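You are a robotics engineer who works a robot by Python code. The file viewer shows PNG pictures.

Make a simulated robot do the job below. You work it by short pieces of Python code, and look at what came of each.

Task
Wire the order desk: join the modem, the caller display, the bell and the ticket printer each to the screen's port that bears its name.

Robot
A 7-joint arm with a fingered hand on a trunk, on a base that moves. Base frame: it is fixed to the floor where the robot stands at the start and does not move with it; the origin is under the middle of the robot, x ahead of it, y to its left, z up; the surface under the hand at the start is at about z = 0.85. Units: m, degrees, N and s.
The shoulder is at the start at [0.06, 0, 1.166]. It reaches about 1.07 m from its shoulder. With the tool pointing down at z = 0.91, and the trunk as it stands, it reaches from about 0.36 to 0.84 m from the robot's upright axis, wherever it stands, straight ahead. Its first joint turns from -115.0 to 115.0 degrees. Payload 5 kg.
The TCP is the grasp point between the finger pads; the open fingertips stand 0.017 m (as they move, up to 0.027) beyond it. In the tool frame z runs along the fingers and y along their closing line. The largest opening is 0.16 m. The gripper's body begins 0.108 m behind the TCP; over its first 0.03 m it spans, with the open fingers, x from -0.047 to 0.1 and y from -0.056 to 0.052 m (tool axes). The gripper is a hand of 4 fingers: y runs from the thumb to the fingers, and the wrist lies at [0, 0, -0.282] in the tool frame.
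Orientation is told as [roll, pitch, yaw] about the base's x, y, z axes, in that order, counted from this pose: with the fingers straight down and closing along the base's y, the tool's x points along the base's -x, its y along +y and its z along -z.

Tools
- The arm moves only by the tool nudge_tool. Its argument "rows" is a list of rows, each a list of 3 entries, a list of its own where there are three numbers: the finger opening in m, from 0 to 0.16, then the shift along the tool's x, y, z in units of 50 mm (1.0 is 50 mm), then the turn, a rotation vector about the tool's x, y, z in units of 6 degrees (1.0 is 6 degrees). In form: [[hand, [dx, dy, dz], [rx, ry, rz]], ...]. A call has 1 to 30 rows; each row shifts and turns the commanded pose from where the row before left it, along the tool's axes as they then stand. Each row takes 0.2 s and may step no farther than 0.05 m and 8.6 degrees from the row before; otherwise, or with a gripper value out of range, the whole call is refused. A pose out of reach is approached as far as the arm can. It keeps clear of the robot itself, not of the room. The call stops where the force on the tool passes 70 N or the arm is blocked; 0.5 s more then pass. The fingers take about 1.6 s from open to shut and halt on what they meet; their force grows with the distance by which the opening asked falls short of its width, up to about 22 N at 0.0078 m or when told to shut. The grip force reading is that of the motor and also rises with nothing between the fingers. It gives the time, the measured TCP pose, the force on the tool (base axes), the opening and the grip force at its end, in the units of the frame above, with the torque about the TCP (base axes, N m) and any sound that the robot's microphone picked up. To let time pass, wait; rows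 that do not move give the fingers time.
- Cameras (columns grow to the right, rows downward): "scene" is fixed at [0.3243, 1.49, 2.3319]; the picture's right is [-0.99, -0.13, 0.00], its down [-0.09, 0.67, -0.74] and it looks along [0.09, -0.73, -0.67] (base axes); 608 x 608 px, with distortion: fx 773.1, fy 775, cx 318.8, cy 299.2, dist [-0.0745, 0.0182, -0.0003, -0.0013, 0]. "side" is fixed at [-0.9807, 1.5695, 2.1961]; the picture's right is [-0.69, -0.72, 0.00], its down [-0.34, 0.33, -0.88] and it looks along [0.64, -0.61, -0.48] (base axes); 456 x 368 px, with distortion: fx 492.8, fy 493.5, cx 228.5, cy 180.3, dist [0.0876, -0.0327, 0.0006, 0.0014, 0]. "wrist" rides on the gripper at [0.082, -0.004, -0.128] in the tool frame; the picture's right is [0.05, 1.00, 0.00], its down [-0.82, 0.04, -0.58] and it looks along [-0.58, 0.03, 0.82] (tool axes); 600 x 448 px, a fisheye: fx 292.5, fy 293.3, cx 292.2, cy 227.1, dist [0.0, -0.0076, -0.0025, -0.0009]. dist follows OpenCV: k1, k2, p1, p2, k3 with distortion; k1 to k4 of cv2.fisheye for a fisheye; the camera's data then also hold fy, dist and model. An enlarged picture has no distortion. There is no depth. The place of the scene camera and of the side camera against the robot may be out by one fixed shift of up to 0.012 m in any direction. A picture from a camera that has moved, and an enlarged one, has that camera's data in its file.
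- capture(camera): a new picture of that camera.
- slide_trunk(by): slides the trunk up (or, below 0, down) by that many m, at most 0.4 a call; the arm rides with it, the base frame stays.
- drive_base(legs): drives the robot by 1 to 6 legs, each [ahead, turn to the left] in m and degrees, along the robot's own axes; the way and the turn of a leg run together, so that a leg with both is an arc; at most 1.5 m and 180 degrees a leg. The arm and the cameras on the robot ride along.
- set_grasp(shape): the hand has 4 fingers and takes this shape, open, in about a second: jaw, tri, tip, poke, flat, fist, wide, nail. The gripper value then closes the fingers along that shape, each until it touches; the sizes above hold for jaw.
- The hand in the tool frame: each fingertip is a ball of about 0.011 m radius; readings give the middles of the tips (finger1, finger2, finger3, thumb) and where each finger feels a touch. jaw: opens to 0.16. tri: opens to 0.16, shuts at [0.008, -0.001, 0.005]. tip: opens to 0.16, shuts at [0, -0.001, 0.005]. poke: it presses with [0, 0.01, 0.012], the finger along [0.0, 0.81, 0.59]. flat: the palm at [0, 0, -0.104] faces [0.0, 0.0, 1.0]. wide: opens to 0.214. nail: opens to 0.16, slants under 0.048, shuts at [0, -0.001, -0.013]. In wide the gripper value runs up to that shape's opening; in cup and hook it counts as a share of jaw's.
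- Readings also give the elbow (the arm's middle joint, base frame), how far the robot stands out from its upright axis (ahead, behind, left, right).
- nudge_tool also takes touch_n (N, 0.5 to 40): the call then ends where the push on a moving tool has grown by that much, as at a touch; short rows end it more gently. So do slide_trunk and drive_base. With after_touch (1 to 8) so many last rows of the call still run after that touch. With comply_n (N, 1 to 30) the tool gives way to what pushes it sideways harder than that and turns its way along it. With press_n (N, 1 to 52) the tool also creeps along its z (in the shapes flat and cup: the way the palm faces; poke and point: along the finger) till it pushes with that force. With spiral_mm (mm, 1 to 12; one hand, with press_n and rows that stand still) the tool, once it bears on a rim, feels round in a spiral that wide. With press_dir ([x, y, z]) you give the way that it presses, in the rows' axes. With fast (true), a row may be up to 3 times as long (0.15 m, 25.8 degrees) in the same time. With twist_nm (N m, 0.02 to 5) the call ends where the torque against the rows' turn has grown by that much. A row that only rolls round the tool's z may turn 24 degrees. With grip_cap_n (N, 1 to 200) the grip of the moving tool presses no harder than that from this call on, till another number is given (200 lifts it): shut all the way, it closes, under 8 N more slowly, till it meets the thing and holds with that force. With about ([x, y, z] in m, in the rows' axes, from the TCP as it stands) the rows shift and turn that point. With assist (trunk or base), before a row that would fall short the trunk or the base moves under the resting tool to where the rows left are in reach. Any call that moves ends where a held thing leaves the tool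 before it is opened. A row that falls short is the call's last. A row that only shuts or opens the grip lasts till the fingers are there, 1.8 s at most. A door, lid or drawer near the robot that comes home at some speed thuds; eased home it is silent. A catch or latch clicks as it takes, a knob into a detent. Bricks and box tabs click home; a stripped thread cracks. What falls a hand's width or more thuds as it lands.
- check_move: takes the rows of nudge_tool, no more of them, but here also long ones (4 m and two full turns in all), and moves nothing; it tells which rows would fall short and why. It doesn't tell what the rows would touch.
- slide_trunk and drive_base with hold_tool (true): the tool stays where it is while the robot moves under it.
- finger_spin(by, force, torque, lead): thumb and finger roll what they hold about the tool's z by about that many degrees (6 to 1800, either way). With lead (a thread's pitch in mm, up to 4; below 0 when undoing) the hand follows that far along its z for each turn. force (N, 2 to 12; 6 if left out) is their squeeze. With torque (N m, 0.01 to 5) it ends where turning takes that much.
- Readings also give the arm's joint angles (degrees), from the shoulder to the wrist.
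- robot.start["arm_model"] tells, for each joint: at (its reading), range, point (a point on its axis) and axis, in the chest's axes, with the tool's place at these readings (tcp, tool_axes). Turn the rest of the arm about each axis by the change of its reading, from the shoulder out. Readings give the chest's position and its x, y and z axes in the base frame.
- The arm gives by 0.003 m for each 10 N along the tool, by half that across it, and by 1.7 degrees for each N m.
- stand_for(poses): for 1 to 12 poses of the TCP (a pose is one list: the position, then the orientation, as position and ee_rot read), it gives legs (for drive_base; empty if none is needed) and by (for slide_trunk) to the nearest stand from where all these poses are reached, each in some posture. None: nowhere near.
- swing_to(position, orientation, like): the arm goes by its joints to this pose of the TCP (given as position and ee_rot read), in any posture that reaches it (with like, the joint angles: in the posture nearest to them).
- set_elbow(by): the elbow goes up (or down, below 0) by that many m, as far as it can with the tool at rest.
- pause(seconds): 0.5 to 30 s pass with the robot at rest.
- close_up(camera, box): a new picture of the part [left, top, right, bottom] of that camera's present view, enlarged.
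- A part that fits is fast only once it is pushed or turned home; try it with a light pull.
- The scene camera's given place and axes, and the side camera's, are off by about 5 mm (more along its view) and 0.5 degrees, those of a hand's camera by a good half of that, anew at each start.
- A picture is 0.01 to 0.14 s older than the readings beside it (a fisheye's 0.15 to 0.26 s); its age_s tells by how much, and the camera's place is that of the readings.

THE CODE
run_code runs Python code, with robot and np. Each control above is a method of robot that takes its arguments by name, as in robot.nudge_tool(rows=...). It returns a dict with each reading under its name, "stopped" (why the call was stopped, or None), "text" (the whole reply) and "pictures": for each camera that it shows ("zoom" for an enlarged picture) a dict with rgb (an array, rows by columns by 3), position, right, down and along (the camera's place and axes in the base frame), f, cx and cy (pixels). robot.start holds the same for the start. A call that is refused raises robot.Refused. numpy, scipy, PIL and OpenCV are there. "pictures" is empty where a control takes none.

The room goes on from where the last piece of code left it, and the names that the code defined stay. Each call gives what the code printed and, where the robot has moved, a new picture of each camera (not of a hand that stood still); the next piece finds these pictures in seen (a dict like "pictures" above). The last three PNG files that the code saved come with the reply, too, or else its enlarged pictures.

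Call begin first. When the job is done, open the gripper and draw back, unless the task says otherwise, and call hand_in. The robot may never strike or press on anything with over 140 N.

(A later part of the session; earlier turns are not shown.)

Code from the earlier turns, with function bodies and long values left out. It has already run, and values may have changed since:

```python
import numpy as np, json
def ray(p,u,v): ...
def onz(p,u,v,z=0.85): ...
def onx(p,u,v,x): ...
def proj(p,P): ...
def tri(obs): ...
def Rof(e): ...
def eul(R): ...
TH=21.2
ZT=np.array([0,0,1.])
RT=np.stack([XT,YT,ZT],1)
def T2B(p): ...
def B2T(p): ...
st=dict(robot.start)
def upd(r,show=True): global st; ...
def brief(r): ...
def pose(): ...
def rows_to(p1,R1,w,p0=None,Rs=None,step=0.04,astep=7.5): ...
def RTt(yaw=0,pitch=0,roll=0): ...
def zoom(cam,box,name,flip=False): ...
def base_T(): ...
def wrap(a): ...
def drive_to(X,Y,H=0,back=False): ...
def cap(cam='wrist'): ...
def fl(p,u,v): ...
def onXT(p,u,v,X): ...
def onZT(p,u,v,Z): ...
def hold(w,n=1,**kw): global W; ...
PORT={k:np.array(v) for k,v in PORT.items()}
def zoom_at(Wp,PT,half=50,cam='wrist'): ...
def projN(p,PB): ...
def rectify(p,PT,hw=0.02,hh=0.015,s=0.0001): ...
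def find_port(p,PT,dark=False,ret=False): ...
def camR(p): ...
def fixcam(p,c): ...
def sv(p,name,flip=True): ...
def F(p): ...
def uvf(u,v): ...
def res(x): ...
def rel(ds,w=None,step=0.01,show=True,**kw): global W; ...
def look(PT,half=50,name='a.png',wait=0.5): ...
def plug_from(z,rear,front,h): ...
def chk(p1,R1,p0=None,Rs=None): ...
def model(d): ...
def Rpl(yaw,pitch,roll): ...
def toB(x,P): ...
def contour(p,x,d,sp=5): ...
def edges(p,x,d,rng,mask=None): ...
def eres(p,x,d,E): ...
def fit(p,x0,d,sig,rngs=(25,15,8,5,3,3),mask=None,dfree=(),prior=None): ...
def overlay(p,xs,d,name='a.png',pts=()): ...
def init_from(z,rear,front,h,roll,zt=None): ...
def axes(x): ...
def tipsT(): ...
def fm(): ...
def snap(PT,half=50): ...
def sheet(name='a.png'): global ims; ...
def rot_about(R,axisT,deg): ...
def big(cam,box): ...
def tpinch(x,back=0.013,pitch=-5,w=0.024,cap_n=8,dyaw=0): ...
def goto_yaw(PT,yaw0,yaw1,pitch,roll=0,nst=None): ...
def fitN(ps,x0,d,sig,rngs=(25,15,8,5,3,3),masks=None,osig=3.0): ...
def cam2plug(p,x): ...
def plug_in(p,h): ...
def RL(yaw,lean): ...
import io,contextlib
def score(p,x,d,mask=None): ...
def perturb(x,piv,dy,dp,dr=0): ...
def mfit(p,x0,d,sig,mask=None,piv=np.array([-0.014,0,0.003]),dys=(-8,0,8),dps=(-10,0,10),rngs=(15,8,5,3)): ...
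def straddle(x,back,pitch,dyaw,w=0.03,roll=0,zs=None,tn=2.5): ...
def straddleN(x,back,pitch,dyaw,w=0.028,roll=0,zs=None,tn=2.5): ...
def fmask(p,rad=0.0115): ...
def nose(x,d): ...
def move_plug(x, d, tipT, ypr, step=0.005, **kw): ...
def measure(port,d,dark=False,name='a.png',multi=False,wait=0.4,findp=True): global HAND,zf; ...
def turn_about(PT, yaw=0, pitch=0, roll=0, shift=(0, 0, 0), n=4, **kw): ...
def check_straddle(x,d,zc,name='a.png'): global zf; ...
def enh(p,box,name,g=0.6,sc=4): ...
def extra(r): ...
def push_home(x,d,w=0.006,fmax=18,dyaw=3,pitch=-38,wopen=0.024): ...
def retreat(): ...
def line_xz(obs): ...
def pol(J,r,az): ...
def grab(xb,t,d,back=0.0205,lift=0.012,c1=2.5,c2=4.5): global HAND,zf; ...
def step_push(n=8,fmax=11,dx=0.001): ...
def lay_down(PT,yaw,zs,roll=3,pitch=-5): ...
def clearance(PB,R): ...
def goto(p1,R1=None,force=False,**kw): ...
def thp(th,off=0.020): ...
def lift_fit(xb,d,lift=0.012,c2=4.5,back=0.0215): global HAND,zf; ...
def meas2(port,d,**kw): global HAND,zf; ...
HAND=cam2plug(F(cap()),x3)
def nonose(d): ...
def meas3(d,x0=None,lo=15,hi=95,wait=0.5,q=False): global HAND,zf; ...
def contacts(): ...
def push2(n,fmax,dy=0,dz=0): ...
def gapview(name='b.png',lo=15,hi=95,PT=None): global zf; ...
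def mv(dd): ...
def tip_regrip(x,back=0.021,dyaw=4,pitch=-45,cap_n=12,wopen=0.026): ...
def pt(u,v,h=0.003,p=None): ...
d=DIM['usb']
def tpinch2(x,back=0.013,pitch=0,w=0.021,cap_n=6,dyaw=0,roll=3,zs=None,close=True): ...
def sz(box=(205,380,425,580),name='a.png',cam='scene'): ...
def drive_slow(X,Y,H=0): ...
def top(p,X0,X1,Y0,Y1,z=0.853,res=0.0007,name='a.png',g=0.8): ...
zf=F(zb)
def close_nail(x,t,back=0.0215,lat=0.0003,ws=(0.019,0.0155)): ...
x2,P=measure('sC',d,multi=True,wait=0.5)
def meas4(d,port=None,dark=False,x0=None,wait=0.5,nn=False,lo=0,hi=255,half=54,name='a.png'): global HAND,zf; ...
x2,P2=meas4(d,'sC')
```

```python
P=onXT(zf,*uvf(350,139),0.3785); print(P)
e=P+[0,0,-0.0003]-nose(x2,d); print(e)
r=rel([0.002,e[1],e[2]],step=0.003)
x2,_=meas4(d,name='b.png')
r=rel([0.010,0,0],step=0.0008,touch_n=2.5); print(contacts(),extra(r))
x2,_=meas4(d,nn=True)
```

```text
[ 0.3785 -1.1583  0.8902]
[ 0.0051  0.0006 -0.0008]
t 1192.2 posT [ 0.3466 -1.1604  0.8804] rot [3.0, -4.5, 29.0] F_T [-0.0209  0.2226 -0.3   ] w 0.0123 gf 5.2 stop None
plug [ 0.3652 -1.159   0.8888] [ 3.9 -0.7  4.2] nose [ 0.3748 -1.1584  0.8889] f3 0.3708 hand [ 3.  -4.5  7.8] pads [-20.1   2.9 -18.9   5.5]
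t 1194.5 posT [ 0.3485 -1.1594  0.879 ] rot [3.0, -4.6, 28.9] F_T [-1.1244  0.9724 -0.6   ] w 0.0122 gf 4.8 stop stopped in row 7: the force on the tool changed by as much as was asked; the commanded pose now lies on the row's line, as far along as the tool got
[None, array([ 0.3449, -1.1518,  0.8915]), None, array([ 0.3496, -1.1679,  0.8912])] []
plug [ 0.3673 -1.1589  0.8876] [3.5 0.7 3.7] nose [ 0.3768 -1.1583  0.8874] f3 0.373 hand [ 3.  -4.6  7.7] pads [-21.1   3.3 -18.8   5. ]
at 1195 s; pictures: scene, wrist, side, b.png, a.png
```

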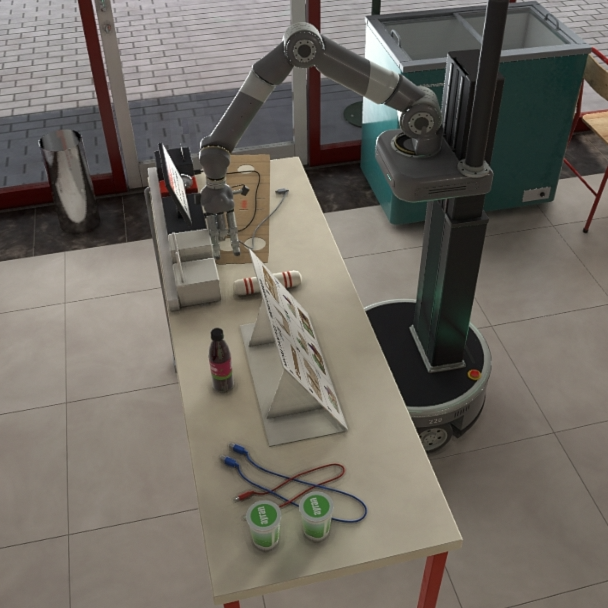

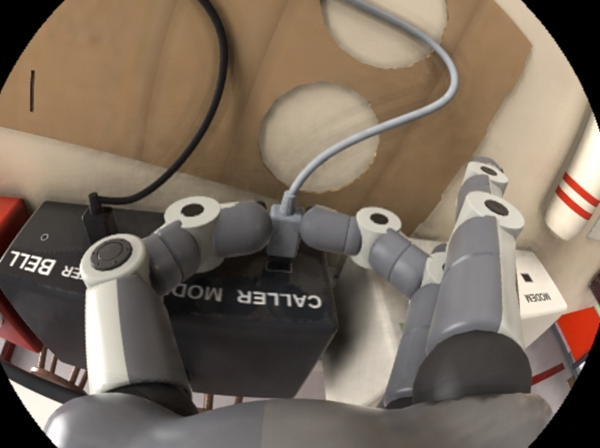

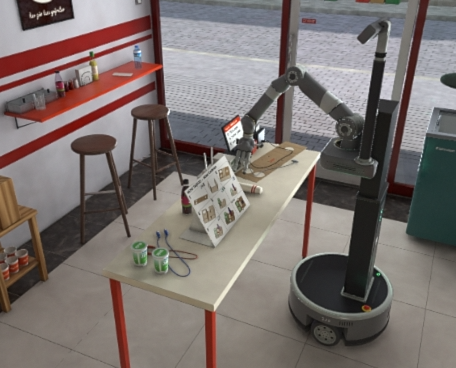

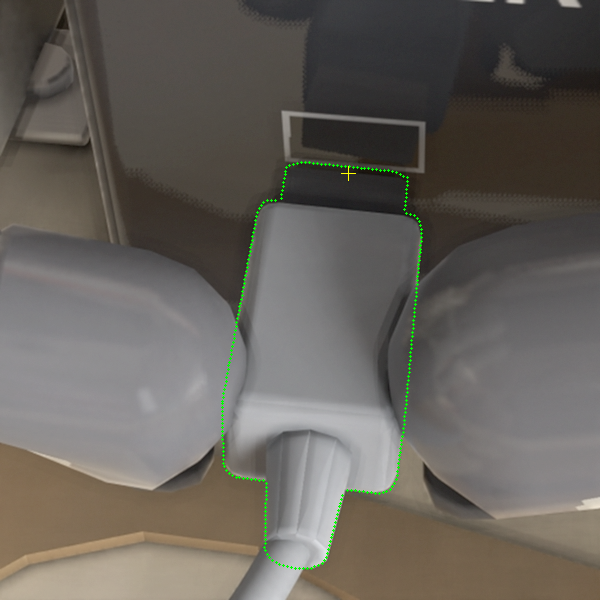

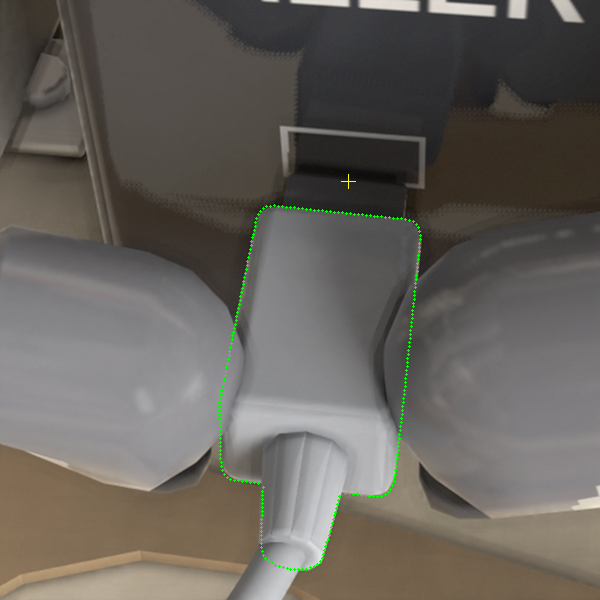

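```python
rel([-0.003,0,0.001],show=False)
P=onXT(zf,*uvf(352,157),0.377); print(P); PORT['sC']=P.copy()
x2,_=meas4(d,name='b.png')
r=move_plug(x2,d,P+[-0.003,0,0],(5,0,0),step=0.002)
x2,_=meas4(d,name='b.png')
```

```text
[ 0.377  -1.1588  0.8906]
plug [ 0.3659 -1.159   0.8889] [ 4.1 -0.   2.7] nose [ 0.3754 -1.1583  0.8889] f3 0.3708 hand [ 3.  -4.4  7.7] pads [-21.6   4.  -19.8   5.1]
t 1197.5 posT [ 0.3443 -1.16    0.8809] rot [0.2, -4.4, 29.8] F_T [ 0.0475 -0.9837  0.2   ] w 0.012 gf 4.0 stop None
plug [ 0.3632 -1.1597  0.8904] [ 4.9 -1.3  1.1] nose [ 0.3727 -1.1588  0.8906] f3 0.3676 hand [ 0.2 -4.4  8.6] pads [-20.8   3.2 -19.    5. ]
at 1198 s; pictures: scene, wrist, side, b.png
```

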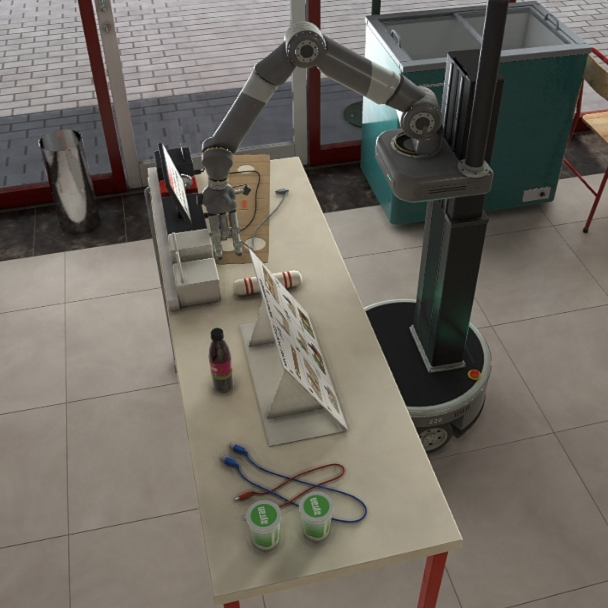

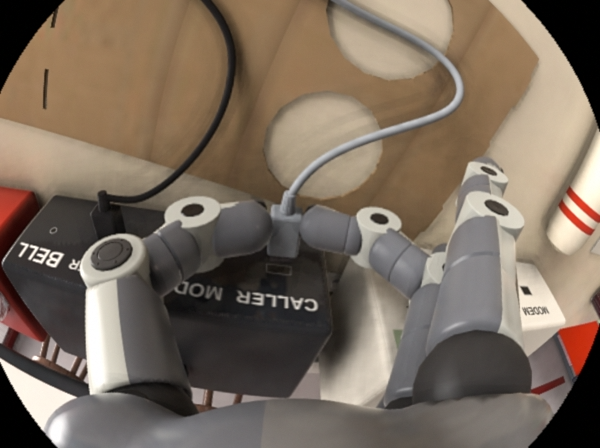

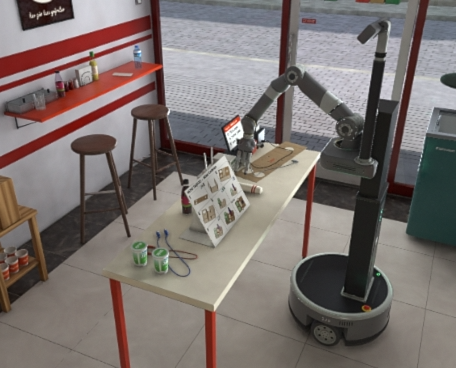

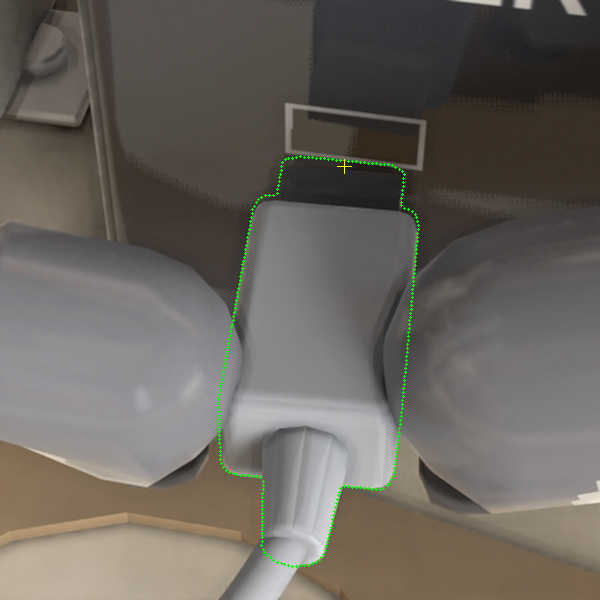

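```python
def feed(ref,n=10,fmax=2.5,dx=0.001,g=0.6):
    for i in range(n):
        p=B2T(st['position']); e=np.clip((np.array(ref)-p[1:])*g,-0.001,0.001)
        r=rel([dx,e[0],e[1]],step=0.003,show=False); ex=extra(r)
        r=upd(robot.pause(seconds=0.5),False); ex+=extra(r); f=RT.T@np.array(r['contact_force']); c=contacts() if st.get('touch') else [None]*4
        print('  ',np.round(B2T(st['position']),4),np.round(f,1),'w',r['width'],'F3' if c[2] is not None else '','F1' if c[0] is not None else '',ex)
        if f[0]<-fmax or c[2] is not None or ex: break
    return f
ref=B2T(st['position'])[1:]+(P-nose(x2,d))[1:]
feed(ref,10,2.5)
x2,_=meas4(d,nn=True)
```

```text
[ 0.3456 -1.1599  0.8814] [-0.4  0.5 -0.2] w 0.012   []
   [ 0.3462 -1.1602  0.8813] [ 0.3  0.4 -0.2] w 0.0121   []
   [ 0.3483 -1.1608  0.8813] [0.3 0.4 0.6] w 0.0121   []
   [ 0.3484 -1.1592  0.8814] [-0.3 -0.6 -1. ] w 0.0121   []
   [ 0.3484 -1.1592  0.8814] [-0.8 -1.3 -0.3] w 0.0121   []
   [ 0.3498 -1.1602  0.8811] [-0.7  0.3 -0.1] w 0.0121   []
   [ 0.351  -1.1595  0.8815] [-2.4 -0.2  0.5] w 0.0122   []
   [ 0.3511 -1.1601  0.8809] [-4.4 -0.3  1.1] w 0.0123 F3  []
plug [ 0.3701 -1.1585  0.8907] [ 5.3 -2.8 -2.5] nose [ 0.3797 -1.1576  0.8912] f3 0.3738 hand [ 0.2 -4.5  8.9] pads [-21.4   4.3 -18.5   4.9]
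at 1206 s; pictures: scene, wrist, side, a.png
```

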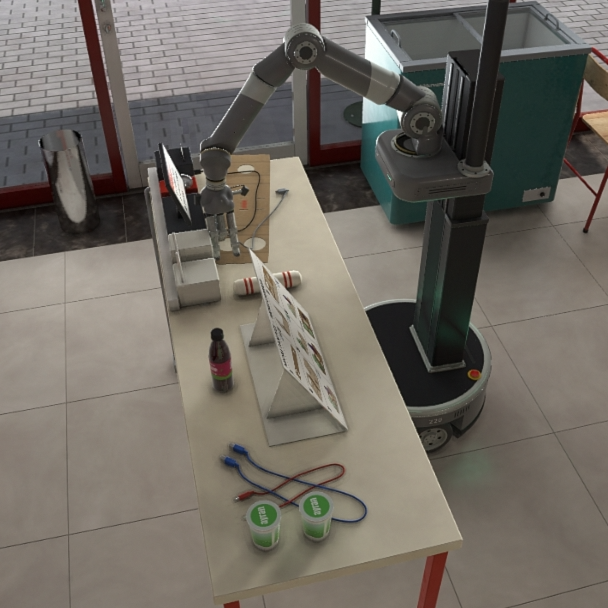

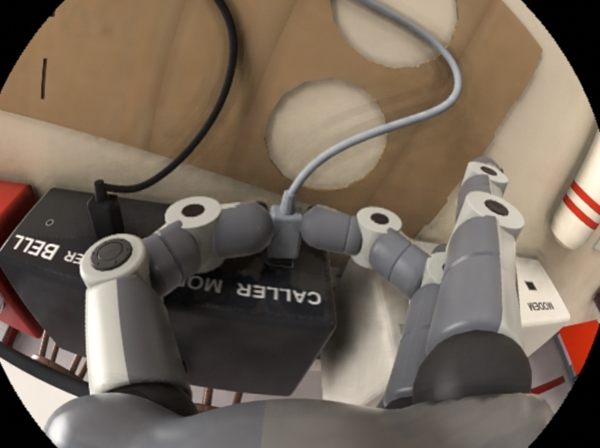

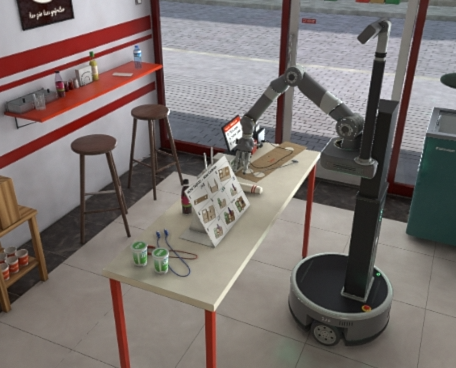

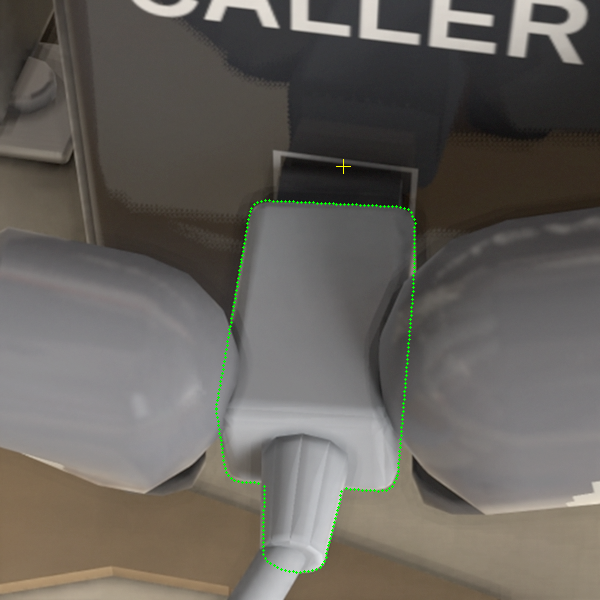

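```python
rel([-0.001,0,0],show=False)
hold(0.0,2,grip_cap_n=1.0); fm()
tp=tipsT(); r=turn_about(tp[1],yaw=7,shift=(0,0.002,0),n=7); fm()
x2,_=meas4(d,nn=True)
```

```text
F [-0.8  0.3  0.4] touch [None, [0.0015, 0.0077, -0.0121], None, [-0.0011, -0.0078, -0.0136]] w 0.0133 f2 [ 0.3475 -1.1428  0.8911]
t 1210.2 posT [ 0.3517 -1.1576  0.8816] rot [0.2, -4.6, 36.8] F_T [-3.9903 -1.9918  1.5   ] w 0.0132 gf 0.8 stop None
   F [-3.  -2.2  0.2] touch [None, [0.0019, 0.009, -0.0123], None, [-0.0036, -0.0093, -0.0096]] w 0.0132 f2 [ 0.3462 -1.1407  0.8922]
plug [ 0.3697 -1.1563  0.8943] [ 7.9 -6.3 -4.4] nose [ 0.3792 -1.155   0.8953] f3 0.3572 hand [ 0.2 -4.5 15.4] pads [-21.3   1.7 -16.1   0.9]
at 1212 s; pictures: scene, wrist, side, a.png
```

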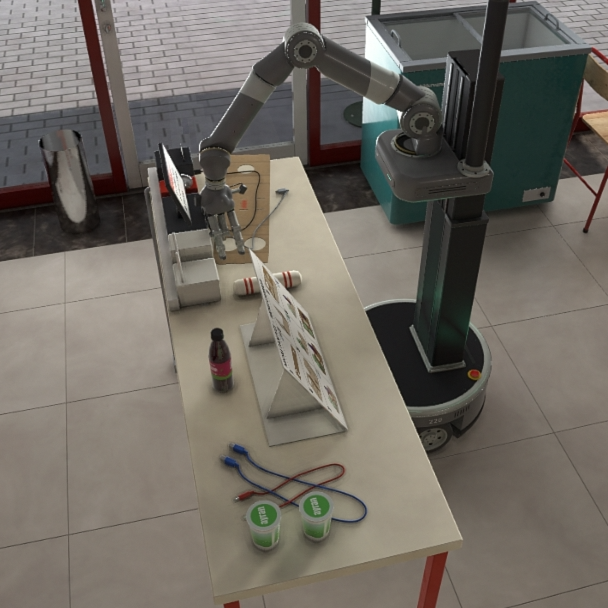

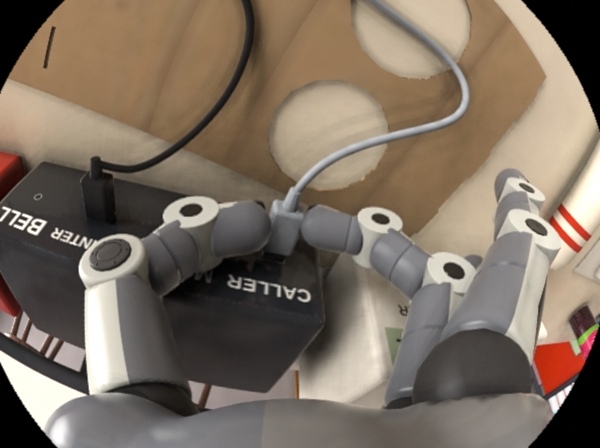

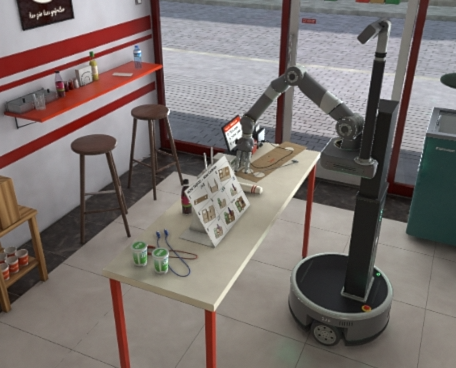

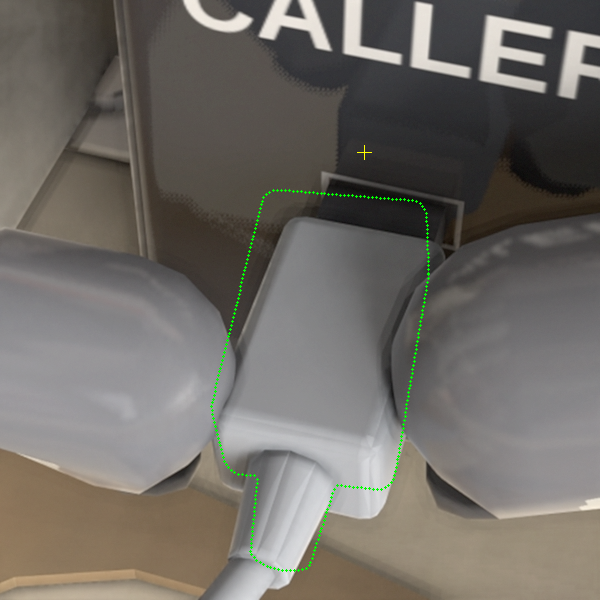

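```python
x2,_=meas4(d,nn=True,x0=[0.3700,-1.1583,0.8906,1,-1,0],wait=0,name='b.png')
hold(0.0,2,grip_cap_n=7)
ref=B2T(st['position'])[1:]+[-0.0007,0.0004]
feed(ref,5,7)
x2,_=meas4(d,nn=True)
```

```text
plug [ 0.3687 -1.1585  0.8913] [ 2.3 -2.7 -1. ] nose [ 0.3783 -1.1581  0.8918] f3 0.3572 hand [ 0.2 -4.5 15.4] pads [-21.7   2.3 -13.1   3.8]
   [ 0.3517 -1.1577  0.8817] [-4.1 -3.4 -0.1] w 0.0118   []
   [ 0.3524 -1.1598  0.8822] [-6.6 -1.   1.2] w 0.0114   []
   [ 0.3526 -1.1597  0.8821] [-7.8 -2.5  1.7] w 0.0114   []
plug [ 0.3705 -1.1577  0.8904] [ 3.7 -2.5  0. ] nose [ 0.3801 -1.1571  0.8909] f3 0.3664 hand [-0.  -4.6 15.3] pads [-22.    4.5 -14.4   6.4]
at 1216 s; pictures: scene, wrist, side, b.png, a.png
```

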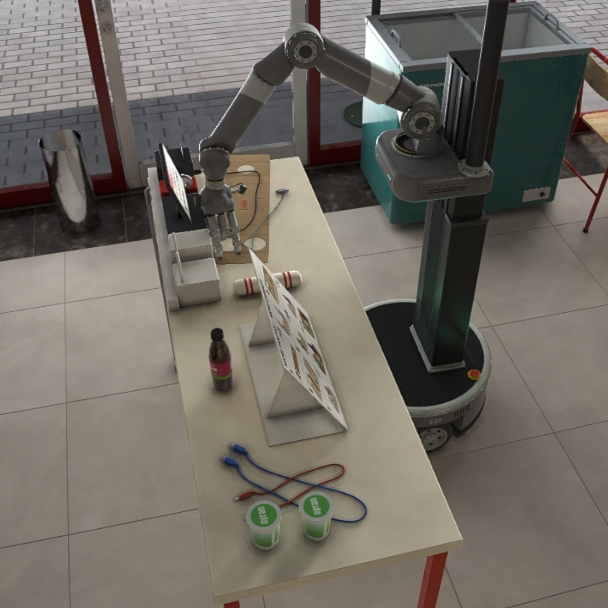

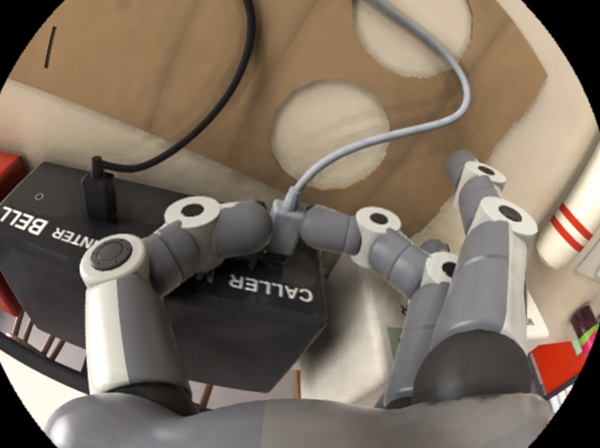

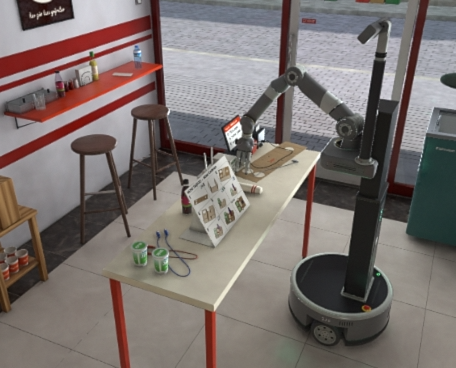

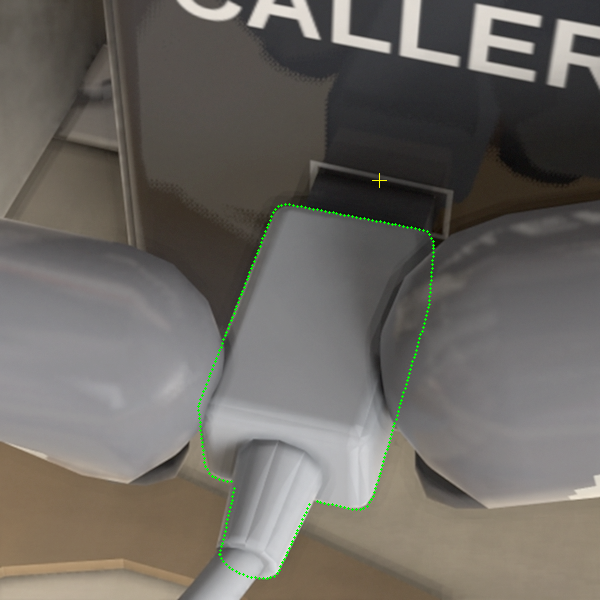

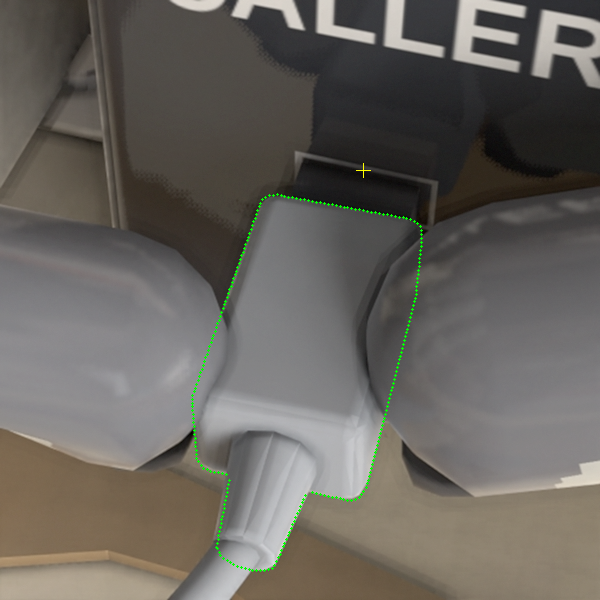

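```python
hold(0.0,1,grip_cap_n=10)
r=turn_about(nose(x2,d),yaw=-2,pitch=2,n=2)
for dd in ([0.0007,0,0.001],[0.0007,-0.001,0.0005],[0.0005,-0.0005,-0.001],[0.0005,0.0012,-0.0005],[0.0005,0,0.001]):
    f=mv(dd)
    if f[0]<-11.5 or st['touch'][2] is not None: break
x2,_=meas4(d,nn=True)
```

```text
t 1216.9 posT [ 0.3531 -1.1596  0.8824] rot [0.4, -2.6, 34.4] F_T [-10.2488  -3.7474   1.5   ] w 0.0117 gf 10.1 stop None
   [ 0.3538 -1.1576  0.8816] [-8.9 -2.3 -1.2] w 0.0117 [ 0.3489 -1.1508  0.8916] [ 0.3592 -1.1658  0.8907] F3 []
plug [ 0.3699 -1.1584  0.8912] [ 3.6 -0.1 -0.4] nose [ 0.3795 -1.1578  0.8912] f3 0.3712 hand [ 0.5 -2.6 13.2] pads [-19.2   2.6 -12.8   4.2]
at 1218 s; pictures: scene, wrist, side, a.png
```

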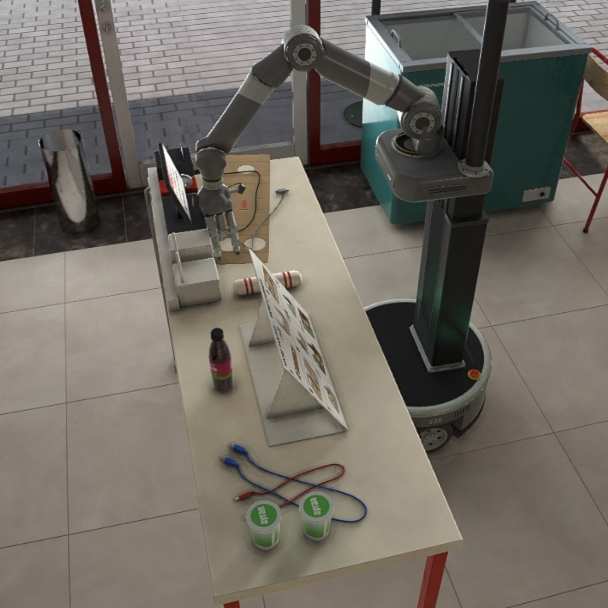

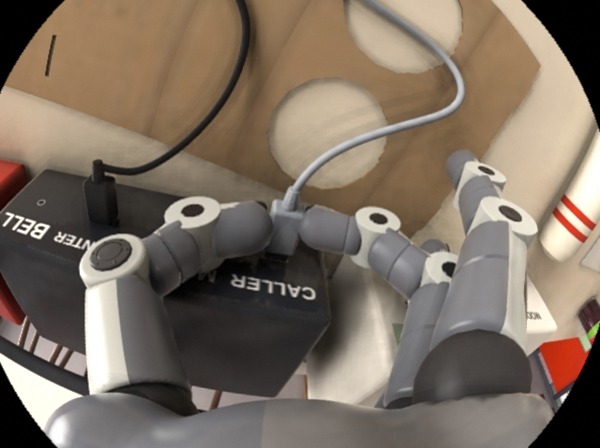

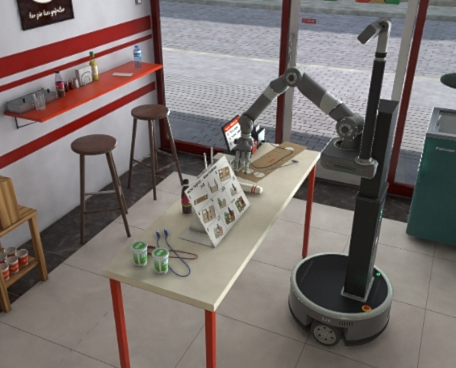

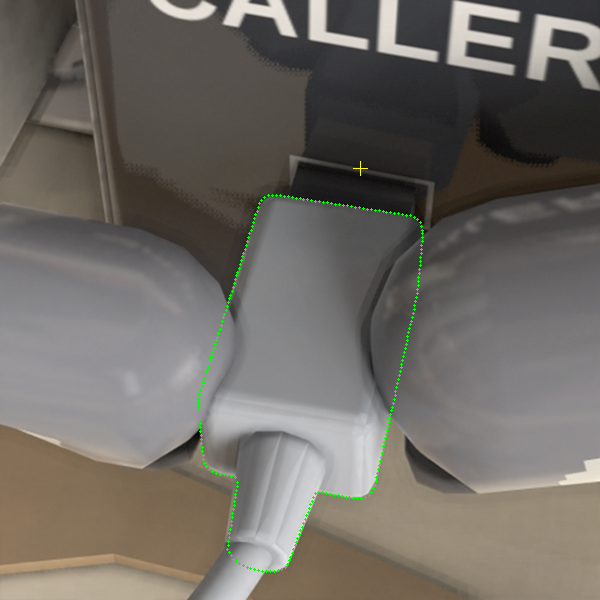

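```python
tp=tipsT(); r=turn_about((tp[1]+tp[3])/2,yaw=2,pitch=-5,shift=(-0.001,0,0),n=4); fm()
for dd in ([0.001,0,0.001],[0.0007,-0.001,0.0005],[0.0005,-0.0005,-0.001],[0.0005,0.0012,-0.0005],[0.0005,0,0.001]):
    f=mv(dd)
    if f[0]<-11.5 or st['touch'][2] is not None: break
x2,_=meas4(d,nn=True,x0=[0.3705,-1.1583,0.8906,3,-1,0])
```

```text
t 1219.5 posT [ 0.3548 -1.1588  0.8826] rot [-0.4, -7.5, 36.6] F_T [-6.3748 -4.821  -0.6   ] w 0.012 gf 10.3 stop None
   F [-6.3 -3.8 -1.1] touch [None, [0.0036, 0.007, -0.0098], None, [-0.004, -0.0103, -0.0082]] w 0.012 f2 [ 0.349  -1.1437  0.8942]
   [ 0.3553 -1.1589  0.8831] [-8.3 -3.9 -1.5] w 0.0115 [ 0.3502 -1.1525  0.8945] [ 0.3616 -1.1679  0.8919]  []
   [ 0.3555 -1.1592  0.8831] [-8.3 -2.4 -0.7] w 0.011 [ 0.3507 -1.1529  0.8933] [ 0.361  -1.1672  0.8914]  []
   [ 0.3556 -1.1603  0.8843] [-8.9 -2.5  0. ] w 0.0109 [ 0.3501 -1.1531  0.8954] [ 0.3604 -1.1681  0.8927]  []
   [ 0.3557 -1.1603  0.8841] [-9.5 -3.3  0.4] w 0.0109 [ 0.35   -1.1535  0.894 ] [ 0.3613 -1.1681  0.8922]  []
   [ 0.3558 -1.1603  0.8843] [-9.4 -3.8 -1.6] w 0.0109 [ 0.3497 -1.1533  0.8948] [ 0.3616 -1.1677  0.8925]  []
plug [ 0.3703 -1.1586  0.8902] [ 5.6  0.4 -0.7] nose [ 0.3799 -1.1577  0.8901] f3 0.3702 hand [-0.5 -7.5 15.1] pads [-18.8   5.8 -12.8   8. ]
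at 1225 s; pictures: scene, wrist, side, a.png
```

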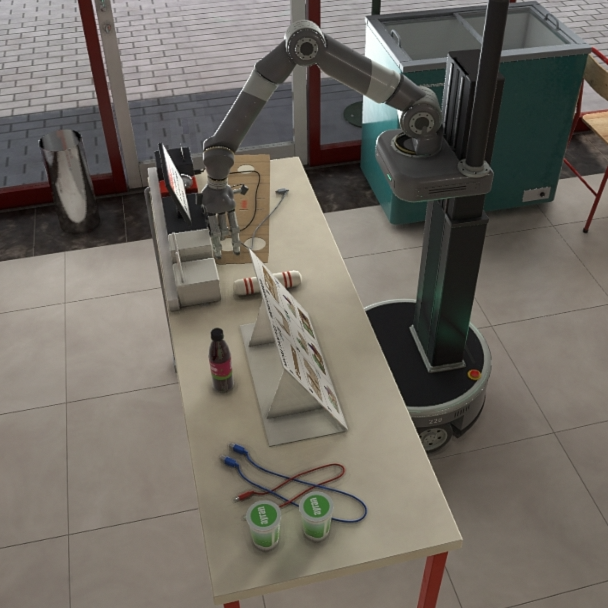

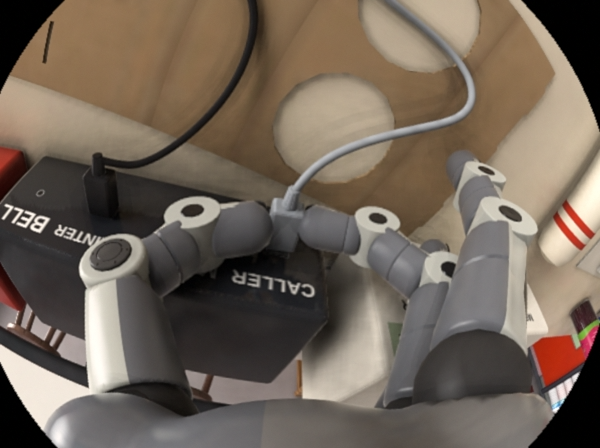

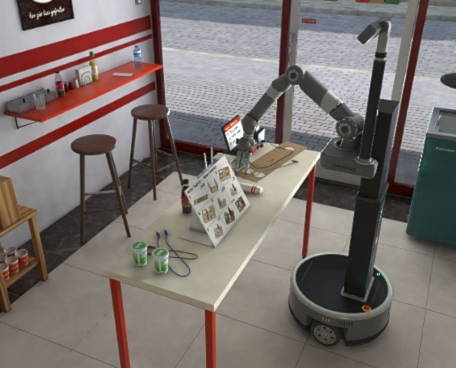

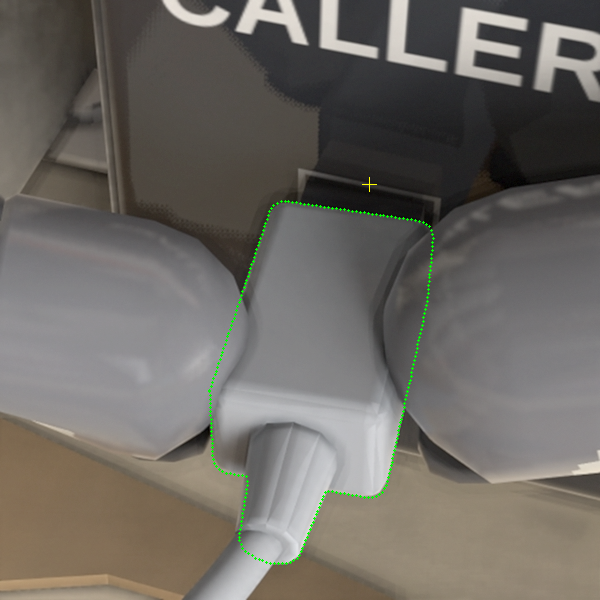

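```python
mv([0,0.001,-0.0005]); hold(0.0,2,grip_cap_n=6); mv([0,0.001,-0.001]); hold(0.0,2,grip_cap_n=3); mv([-0.001,0.0005,-0.001]); mv([-0.001,0,-0.001])
hold(0.0,2,grip_cap_n=1.5); mv([-0.001,-0.0005,-0.001]); 
x2,_=meas4(d,nn=True,x0=[0.3705,-1.1583,0.8906,1,-3,0])
```

```text
[ 0.3558 -1.1601  0.8844] [-9.9 -5.9 -1.5] w 0.0109 [ 0.3505 -1.1533  0.8954] [ 0.3615 -1.1676  0.8934]  []
   [ 0.3555 -1.159   0.8844] [-9.6 -4.4  0.4] w 0.0115 [ 0.3496 -1.1524  0.8956] [ 0.3611 -1.1677  0.8931]  []
   [ 0.3555 -1.1586  0.8814] [-8.5 -5.1  1.5] w 0.0124 [ 0.3504 -1.1513  0.893 ] [ 0.3771 -1.2157  0.924 ]  []
   [ 0.3553 -1.1584  0.8813] [-6.  -4.6  1.2] w 0.0122 [ 0.3496 -1.1521  0.8925] [ 0.361  -1.1673  0.8908]  []
   [ 0.3554 -1.1567  0.8815] [-3.1 -3.8  2.6] w 0.0135 [ 0.3482 -1.149   0.8912] [ 0.3603 -1.1655  0.8909]  []
plug [ 0.3708 -1.1578  0.8899] [-0.7 -4.5 -0.3] nose [ 0.3804 -1.1579  0.8907] f3 0.3615 hand [-0.6 -7.8 15.2] pads [-21.    3.8 -11.5   6.5]
at 1234 s; pictures: scene, wrist, side, a.png
```

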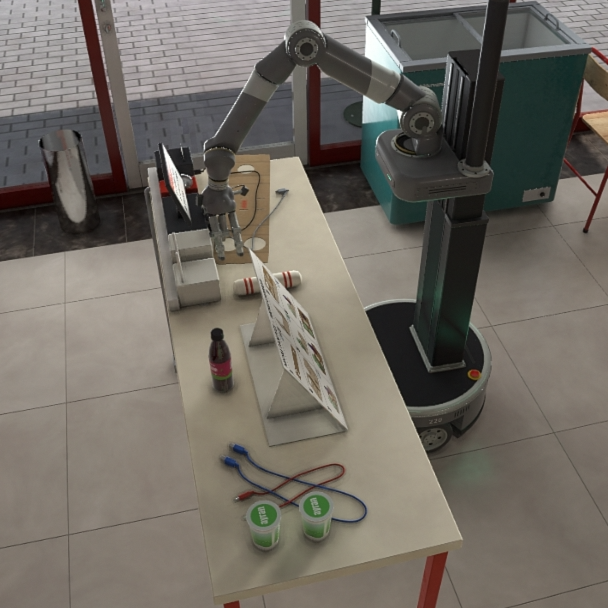

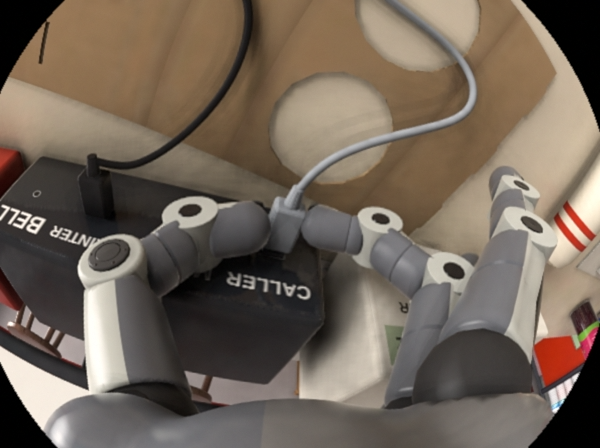

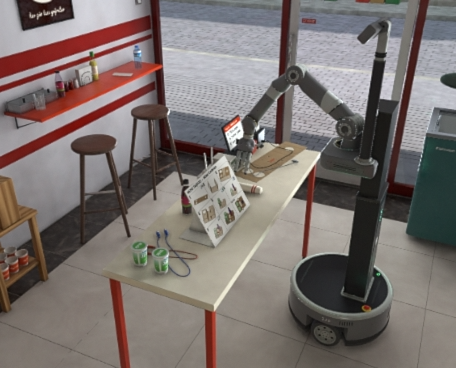

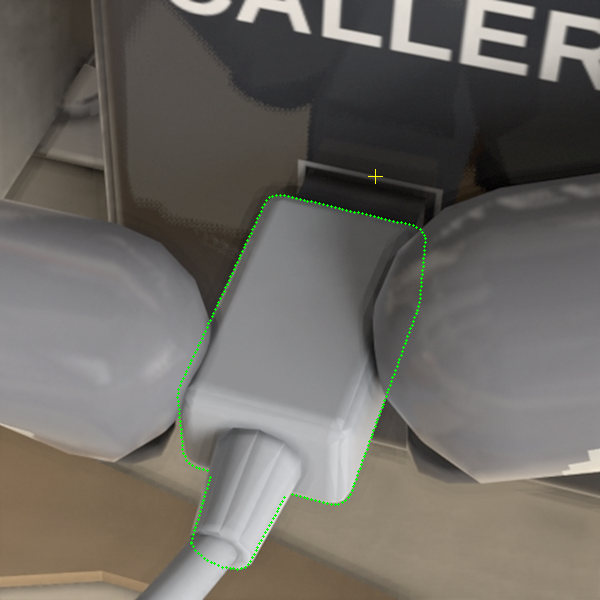

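```python
def release_to_tip(Y,x0,dd=None,pitch=-42,yaw=2):
    dd=d if dd is None else dd
    hold(0.0165,2,grip_cap_n=200); fm(); hold(0.026,2); rel([-0.006,0,0.035],step=0.012,show=False)
    goto(T2B([0.31,Y,0.96]),RTt(yaw,pitch),step=0.02,astep=7)
    upd(robot.set_grasp(shape='tip'),False); globals()['W']=0.16; hold(0.028,3)
    goto(T2B([0.343,Y,0.915]),RTt(yaw,pitch),step=0.02)
    return meas4(dd,nn=True,x0=x0)[0]
hold(0.0,1,grip_cap_n=1); mv([-0.0007,-0.0015,0])
x3=release_to_tip(-1.1583,[0.3703,-1.1583,0.8903,0,-4,0])
```

```text
[ 0.3554 -1.1567  0.881 ] [-4.8 -1.6  3.3] w 0.0136 [ 0.3488 -1.1488  0.8911] [ 0.3769 -1.2152  0.9265]  []
   F [-0.9  0.9 -0.9] touch [None, None, None, [-0.0126, -0.0621, -0.0407]] w 0.0164 f2 [ 0.3486 -1.1384  0.8926]
t 1241.6 posT [ 0.3101 -1.1606  0.9625] rot [0.1, -41.6, 23.1] F_T [ 0.3159 -0.0153  0.2   ] w 0.027 gf 0.2 stop None
t 1246.7 posT [ 0.3421 -1.1581  0.9139] rot [-0.1, -42.0, 23.3] F_T [-0.1712  0.3882 -0.3   ] w 0.0277 gf 0.1 stop None
plug [ 0.3684 -1.1591  0.8909] [-1.1 -5.9 -0.9] nose [ 0.3779 -1.1593  0.8919] f3 0.3595 hand [ -0.1 -41.9   2.1] pads [-21.7  21.6 -20.3  22.1]
at 1247 s; pictures: scene, wrist, side, a.png
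```

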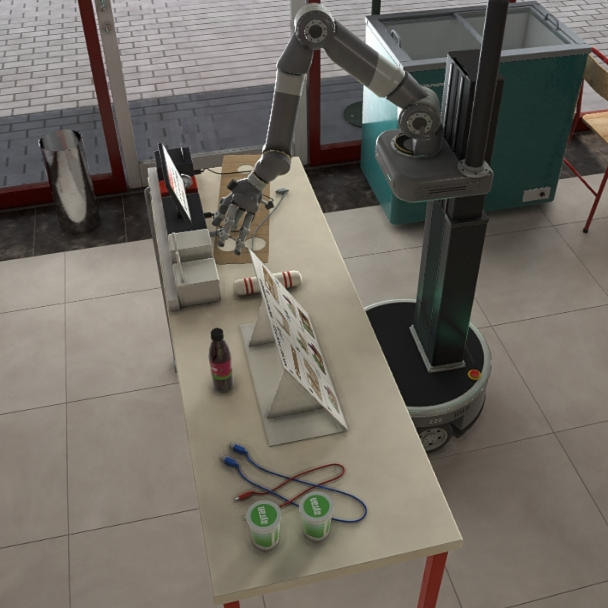

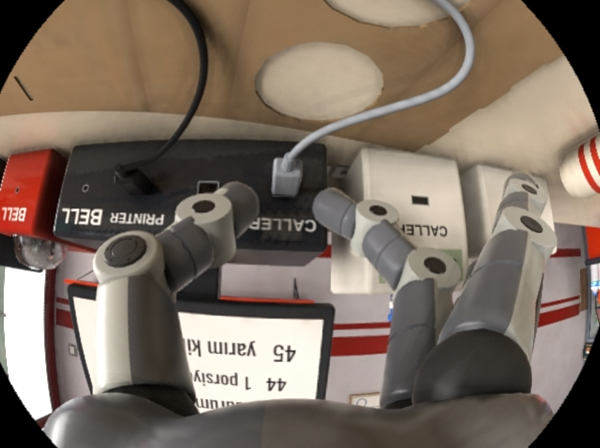

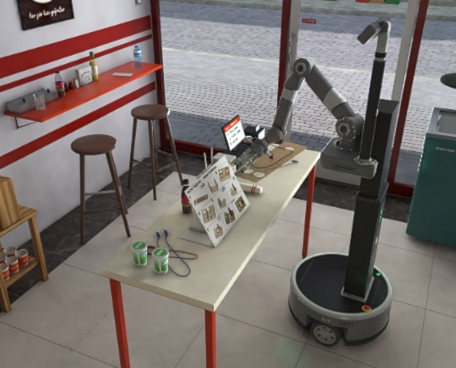

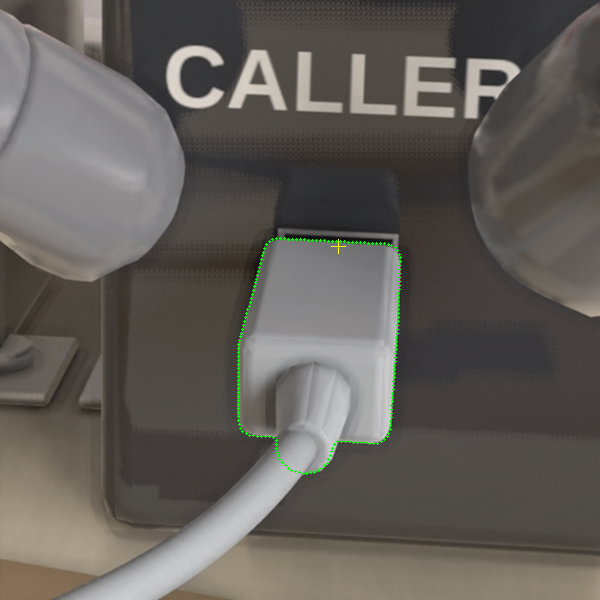

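```python
tip_regrip(x3,back=0.0215,dyaw=4,pitch=-47,cap_n=13,wopen=0.023)
r=turn_about(nose(x3,d),yaw=2,pitch=5,shift=(0,0.0,0.0002),n=3); fm()
ref=B2T(st['position'])[1:]
feed(ref,8,9.5)
x3,_=meas4(d,nn=True,x0=[0.3705,-1.1588,0.891,1,-1,0])
```

```text
t 1249.6 posT [ 0.3438 -1.158   0.8914] rot [-0.1, -47.0, 25.6] F_T [0.7402 0.2492 0.3   ] w 0.0236 gf 0.0 stop None
err [-0.0007 -0.0006  0.0009]
   F [-0.4  0.1 -0.2] touch [None, [0.0012, 0.0069, 0.0051], None, [-0.001, -0.0086, 0.0049]] w 0.0116 f2 [ 0.3466 -1.1421  0.8872]
   F [ 0.8 -0.2  0.7] touch [None, [0.0001, 0.0079, 0.0054], None, [-0.0007, -0.0077, 0.0041]] w 0.011 f2 [ 0.3471 -1.1428  0.8879]
t 1255.6 posT [ 0.3436 -1.1605  0.8952] rot [0.6, -41.8, 26.8] F_T [-0.8029  0.4187  0.3   ] w 0.011 gf 12.8 stop None
   F [-1.2  0.3 -0.5] touch [None, [-0.0004, 0.0083, 0.0061], None, [-0.0008, -0.0076, 0.004]] w 0.011 f2 [ 0.3466 -1.1448  0.8907]
   [ 0.3437 -1.1607  0.8953] [-2.8  0.5 -0.3] w 0.011   []
   [ 0.3439 -1.1608  0.8953] [-4.   1.1 -0.3] w 0.011   []
   [ 0.3443 -1.1599  0.8944] [-5.6  0.2 -1.3] w 0.0111   []
   [ 0.3443 -1.1613  0.8963] [-6.   1.1 -0.5] w 0.0111   []
   [ 0.3443 -1.1611  0.8961] [-7.3 -0.4 -0.4] w 0.0111   []
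   [ 0.3451 -1.1594  0.8941] [-7.5 -0.1  0.5] w 0.0108   []
   [ 0.3459 -1.1605  0.8951] [-8.5  1.   1. ] w 0.0108   []
   [ 0.3461 -1.1598  0.8956] [-10.8   0.4   0.6] w 0.0109   []
plug [ 0.3716 -1.1589  0.8921] [-2.8 -4.6 -2.3] nose [ 0.3811 -1.1593  0.8929] f3 0.3712 hand [  0.8 -41.4   5.5] pads [-24.1   2.  -19.7   1.4]
at 1264 s; pictures: scene, wrist, side, a.png
```

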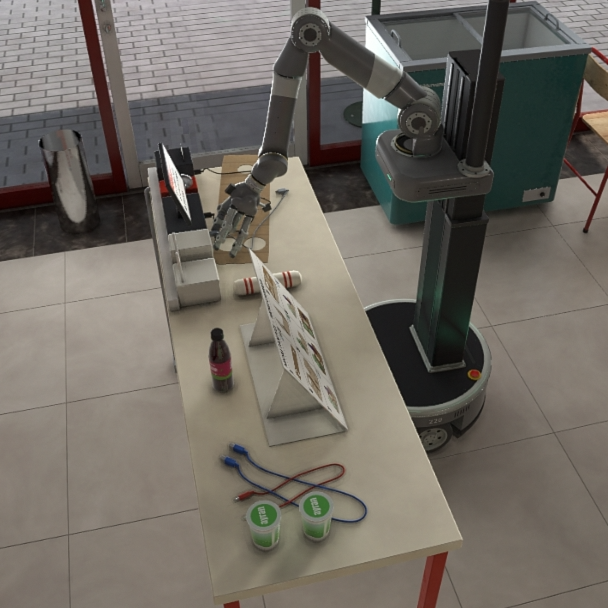

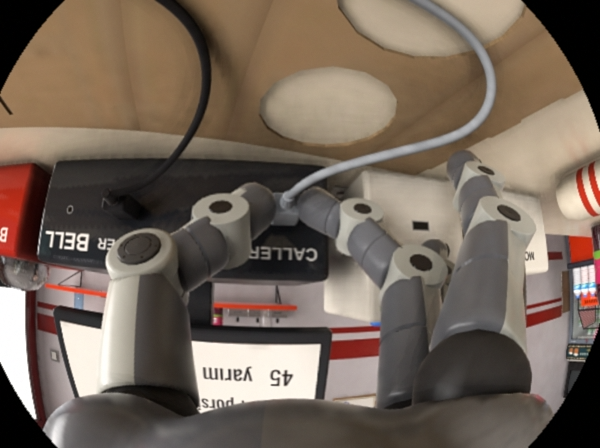

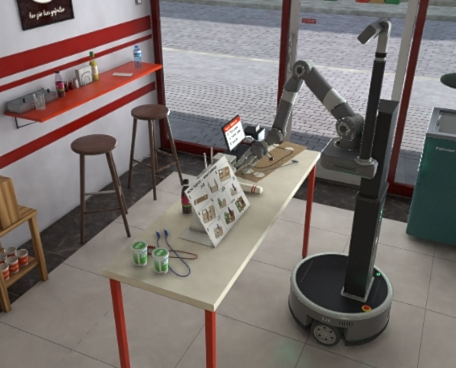

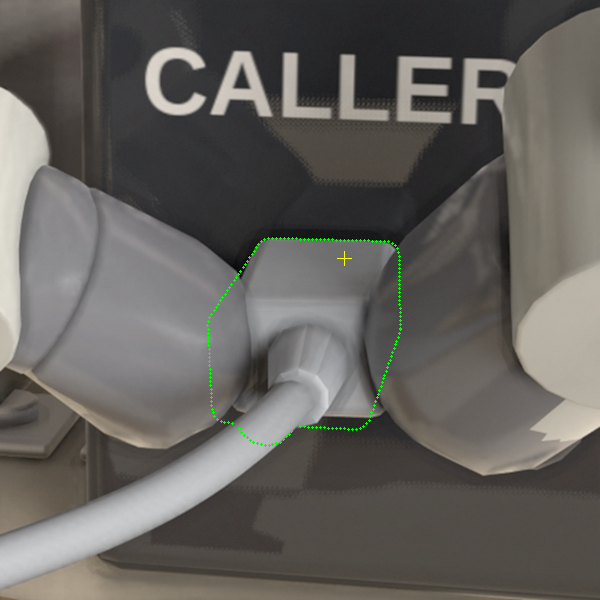

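```python
for dd in ([0.0007,0.001,0],[0.0007,0.0007,0.0007],[0.0007,-0.0007,0],[0.0007,0,-0.001],[0.0005,0.0005,0.0005]):
    f=mv(dd)
    if f[0]<-13 or st['touch'][2] is not None: break
def release_push(x0,dd=None,fmax=19,wopen=0.024,w=0.006,pitch=-38):
    dd=d if dd is None else dd
    mv([-0.003,0,0]); hold(wopen,2,grip_cap_n=200); rel([-0.006,0,0.016],show=False)
    x,_=meas4(dd,nn=True,x0=x0,name='c.png'); return x
x3=release_push([0.3725,-1.159,0.891,1,-1,0])
```

```text
[ 0.3462 -1.1593  0.8951] [-10.7   0.1   0.9] w 0.0109 [ 0.3492 -1.152   0.8903] [ 0.35   -1.1672  0.8919]  []
   [ 0.3461 -1.1594  0.8949] [-12.   0.   0.] w 0.0109 [ 0.3492 -1.1507  0.8908] [ 0.3493 -1.1673  0.8918]  []
   [ 0.3461 -1.1594  0.8949] [-11.9  -0.1   0.6] w 0.0109 [ 0.3491 -1.1514  0.8901] [ 0.3495 -1.1676  0.8918]  []
   [ 0.3489 -1.1607  0.8941] [-7.6 -0.9  1.2] w 0.0109 [ 0.3522 -1.1523  0.8899] [ 0.3524 -1.1692  0.8918]  ['heard: snap']
   [ 0.3488 -1.1608  0.8941] [-6.9 -0.3  1.2] w 0.0109 [ 0.352  -1.1523  0.8896] [ 0.3524 -1.1685  0.8912]  []
   [ 0.3487 -1.1605  0.8944] [-5.3 -1.2  0.8] w 0.0109 [ 0.3516 -1.1526  0.8896] [ 0.3518 -1.1683  0.8911]  []
plug [ 0.3741 -1.1594  0.8924] [ 1.4 -1.1 -1.3] nose [ 0.3837 -1.1592  0.8926] f3 0.3535 hand [  0.7 -41.9   5.6] pads [-25.5  13.2 -23.3  13.6]
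at 1273 s; pictures: scene, wrist, side, c.png
```

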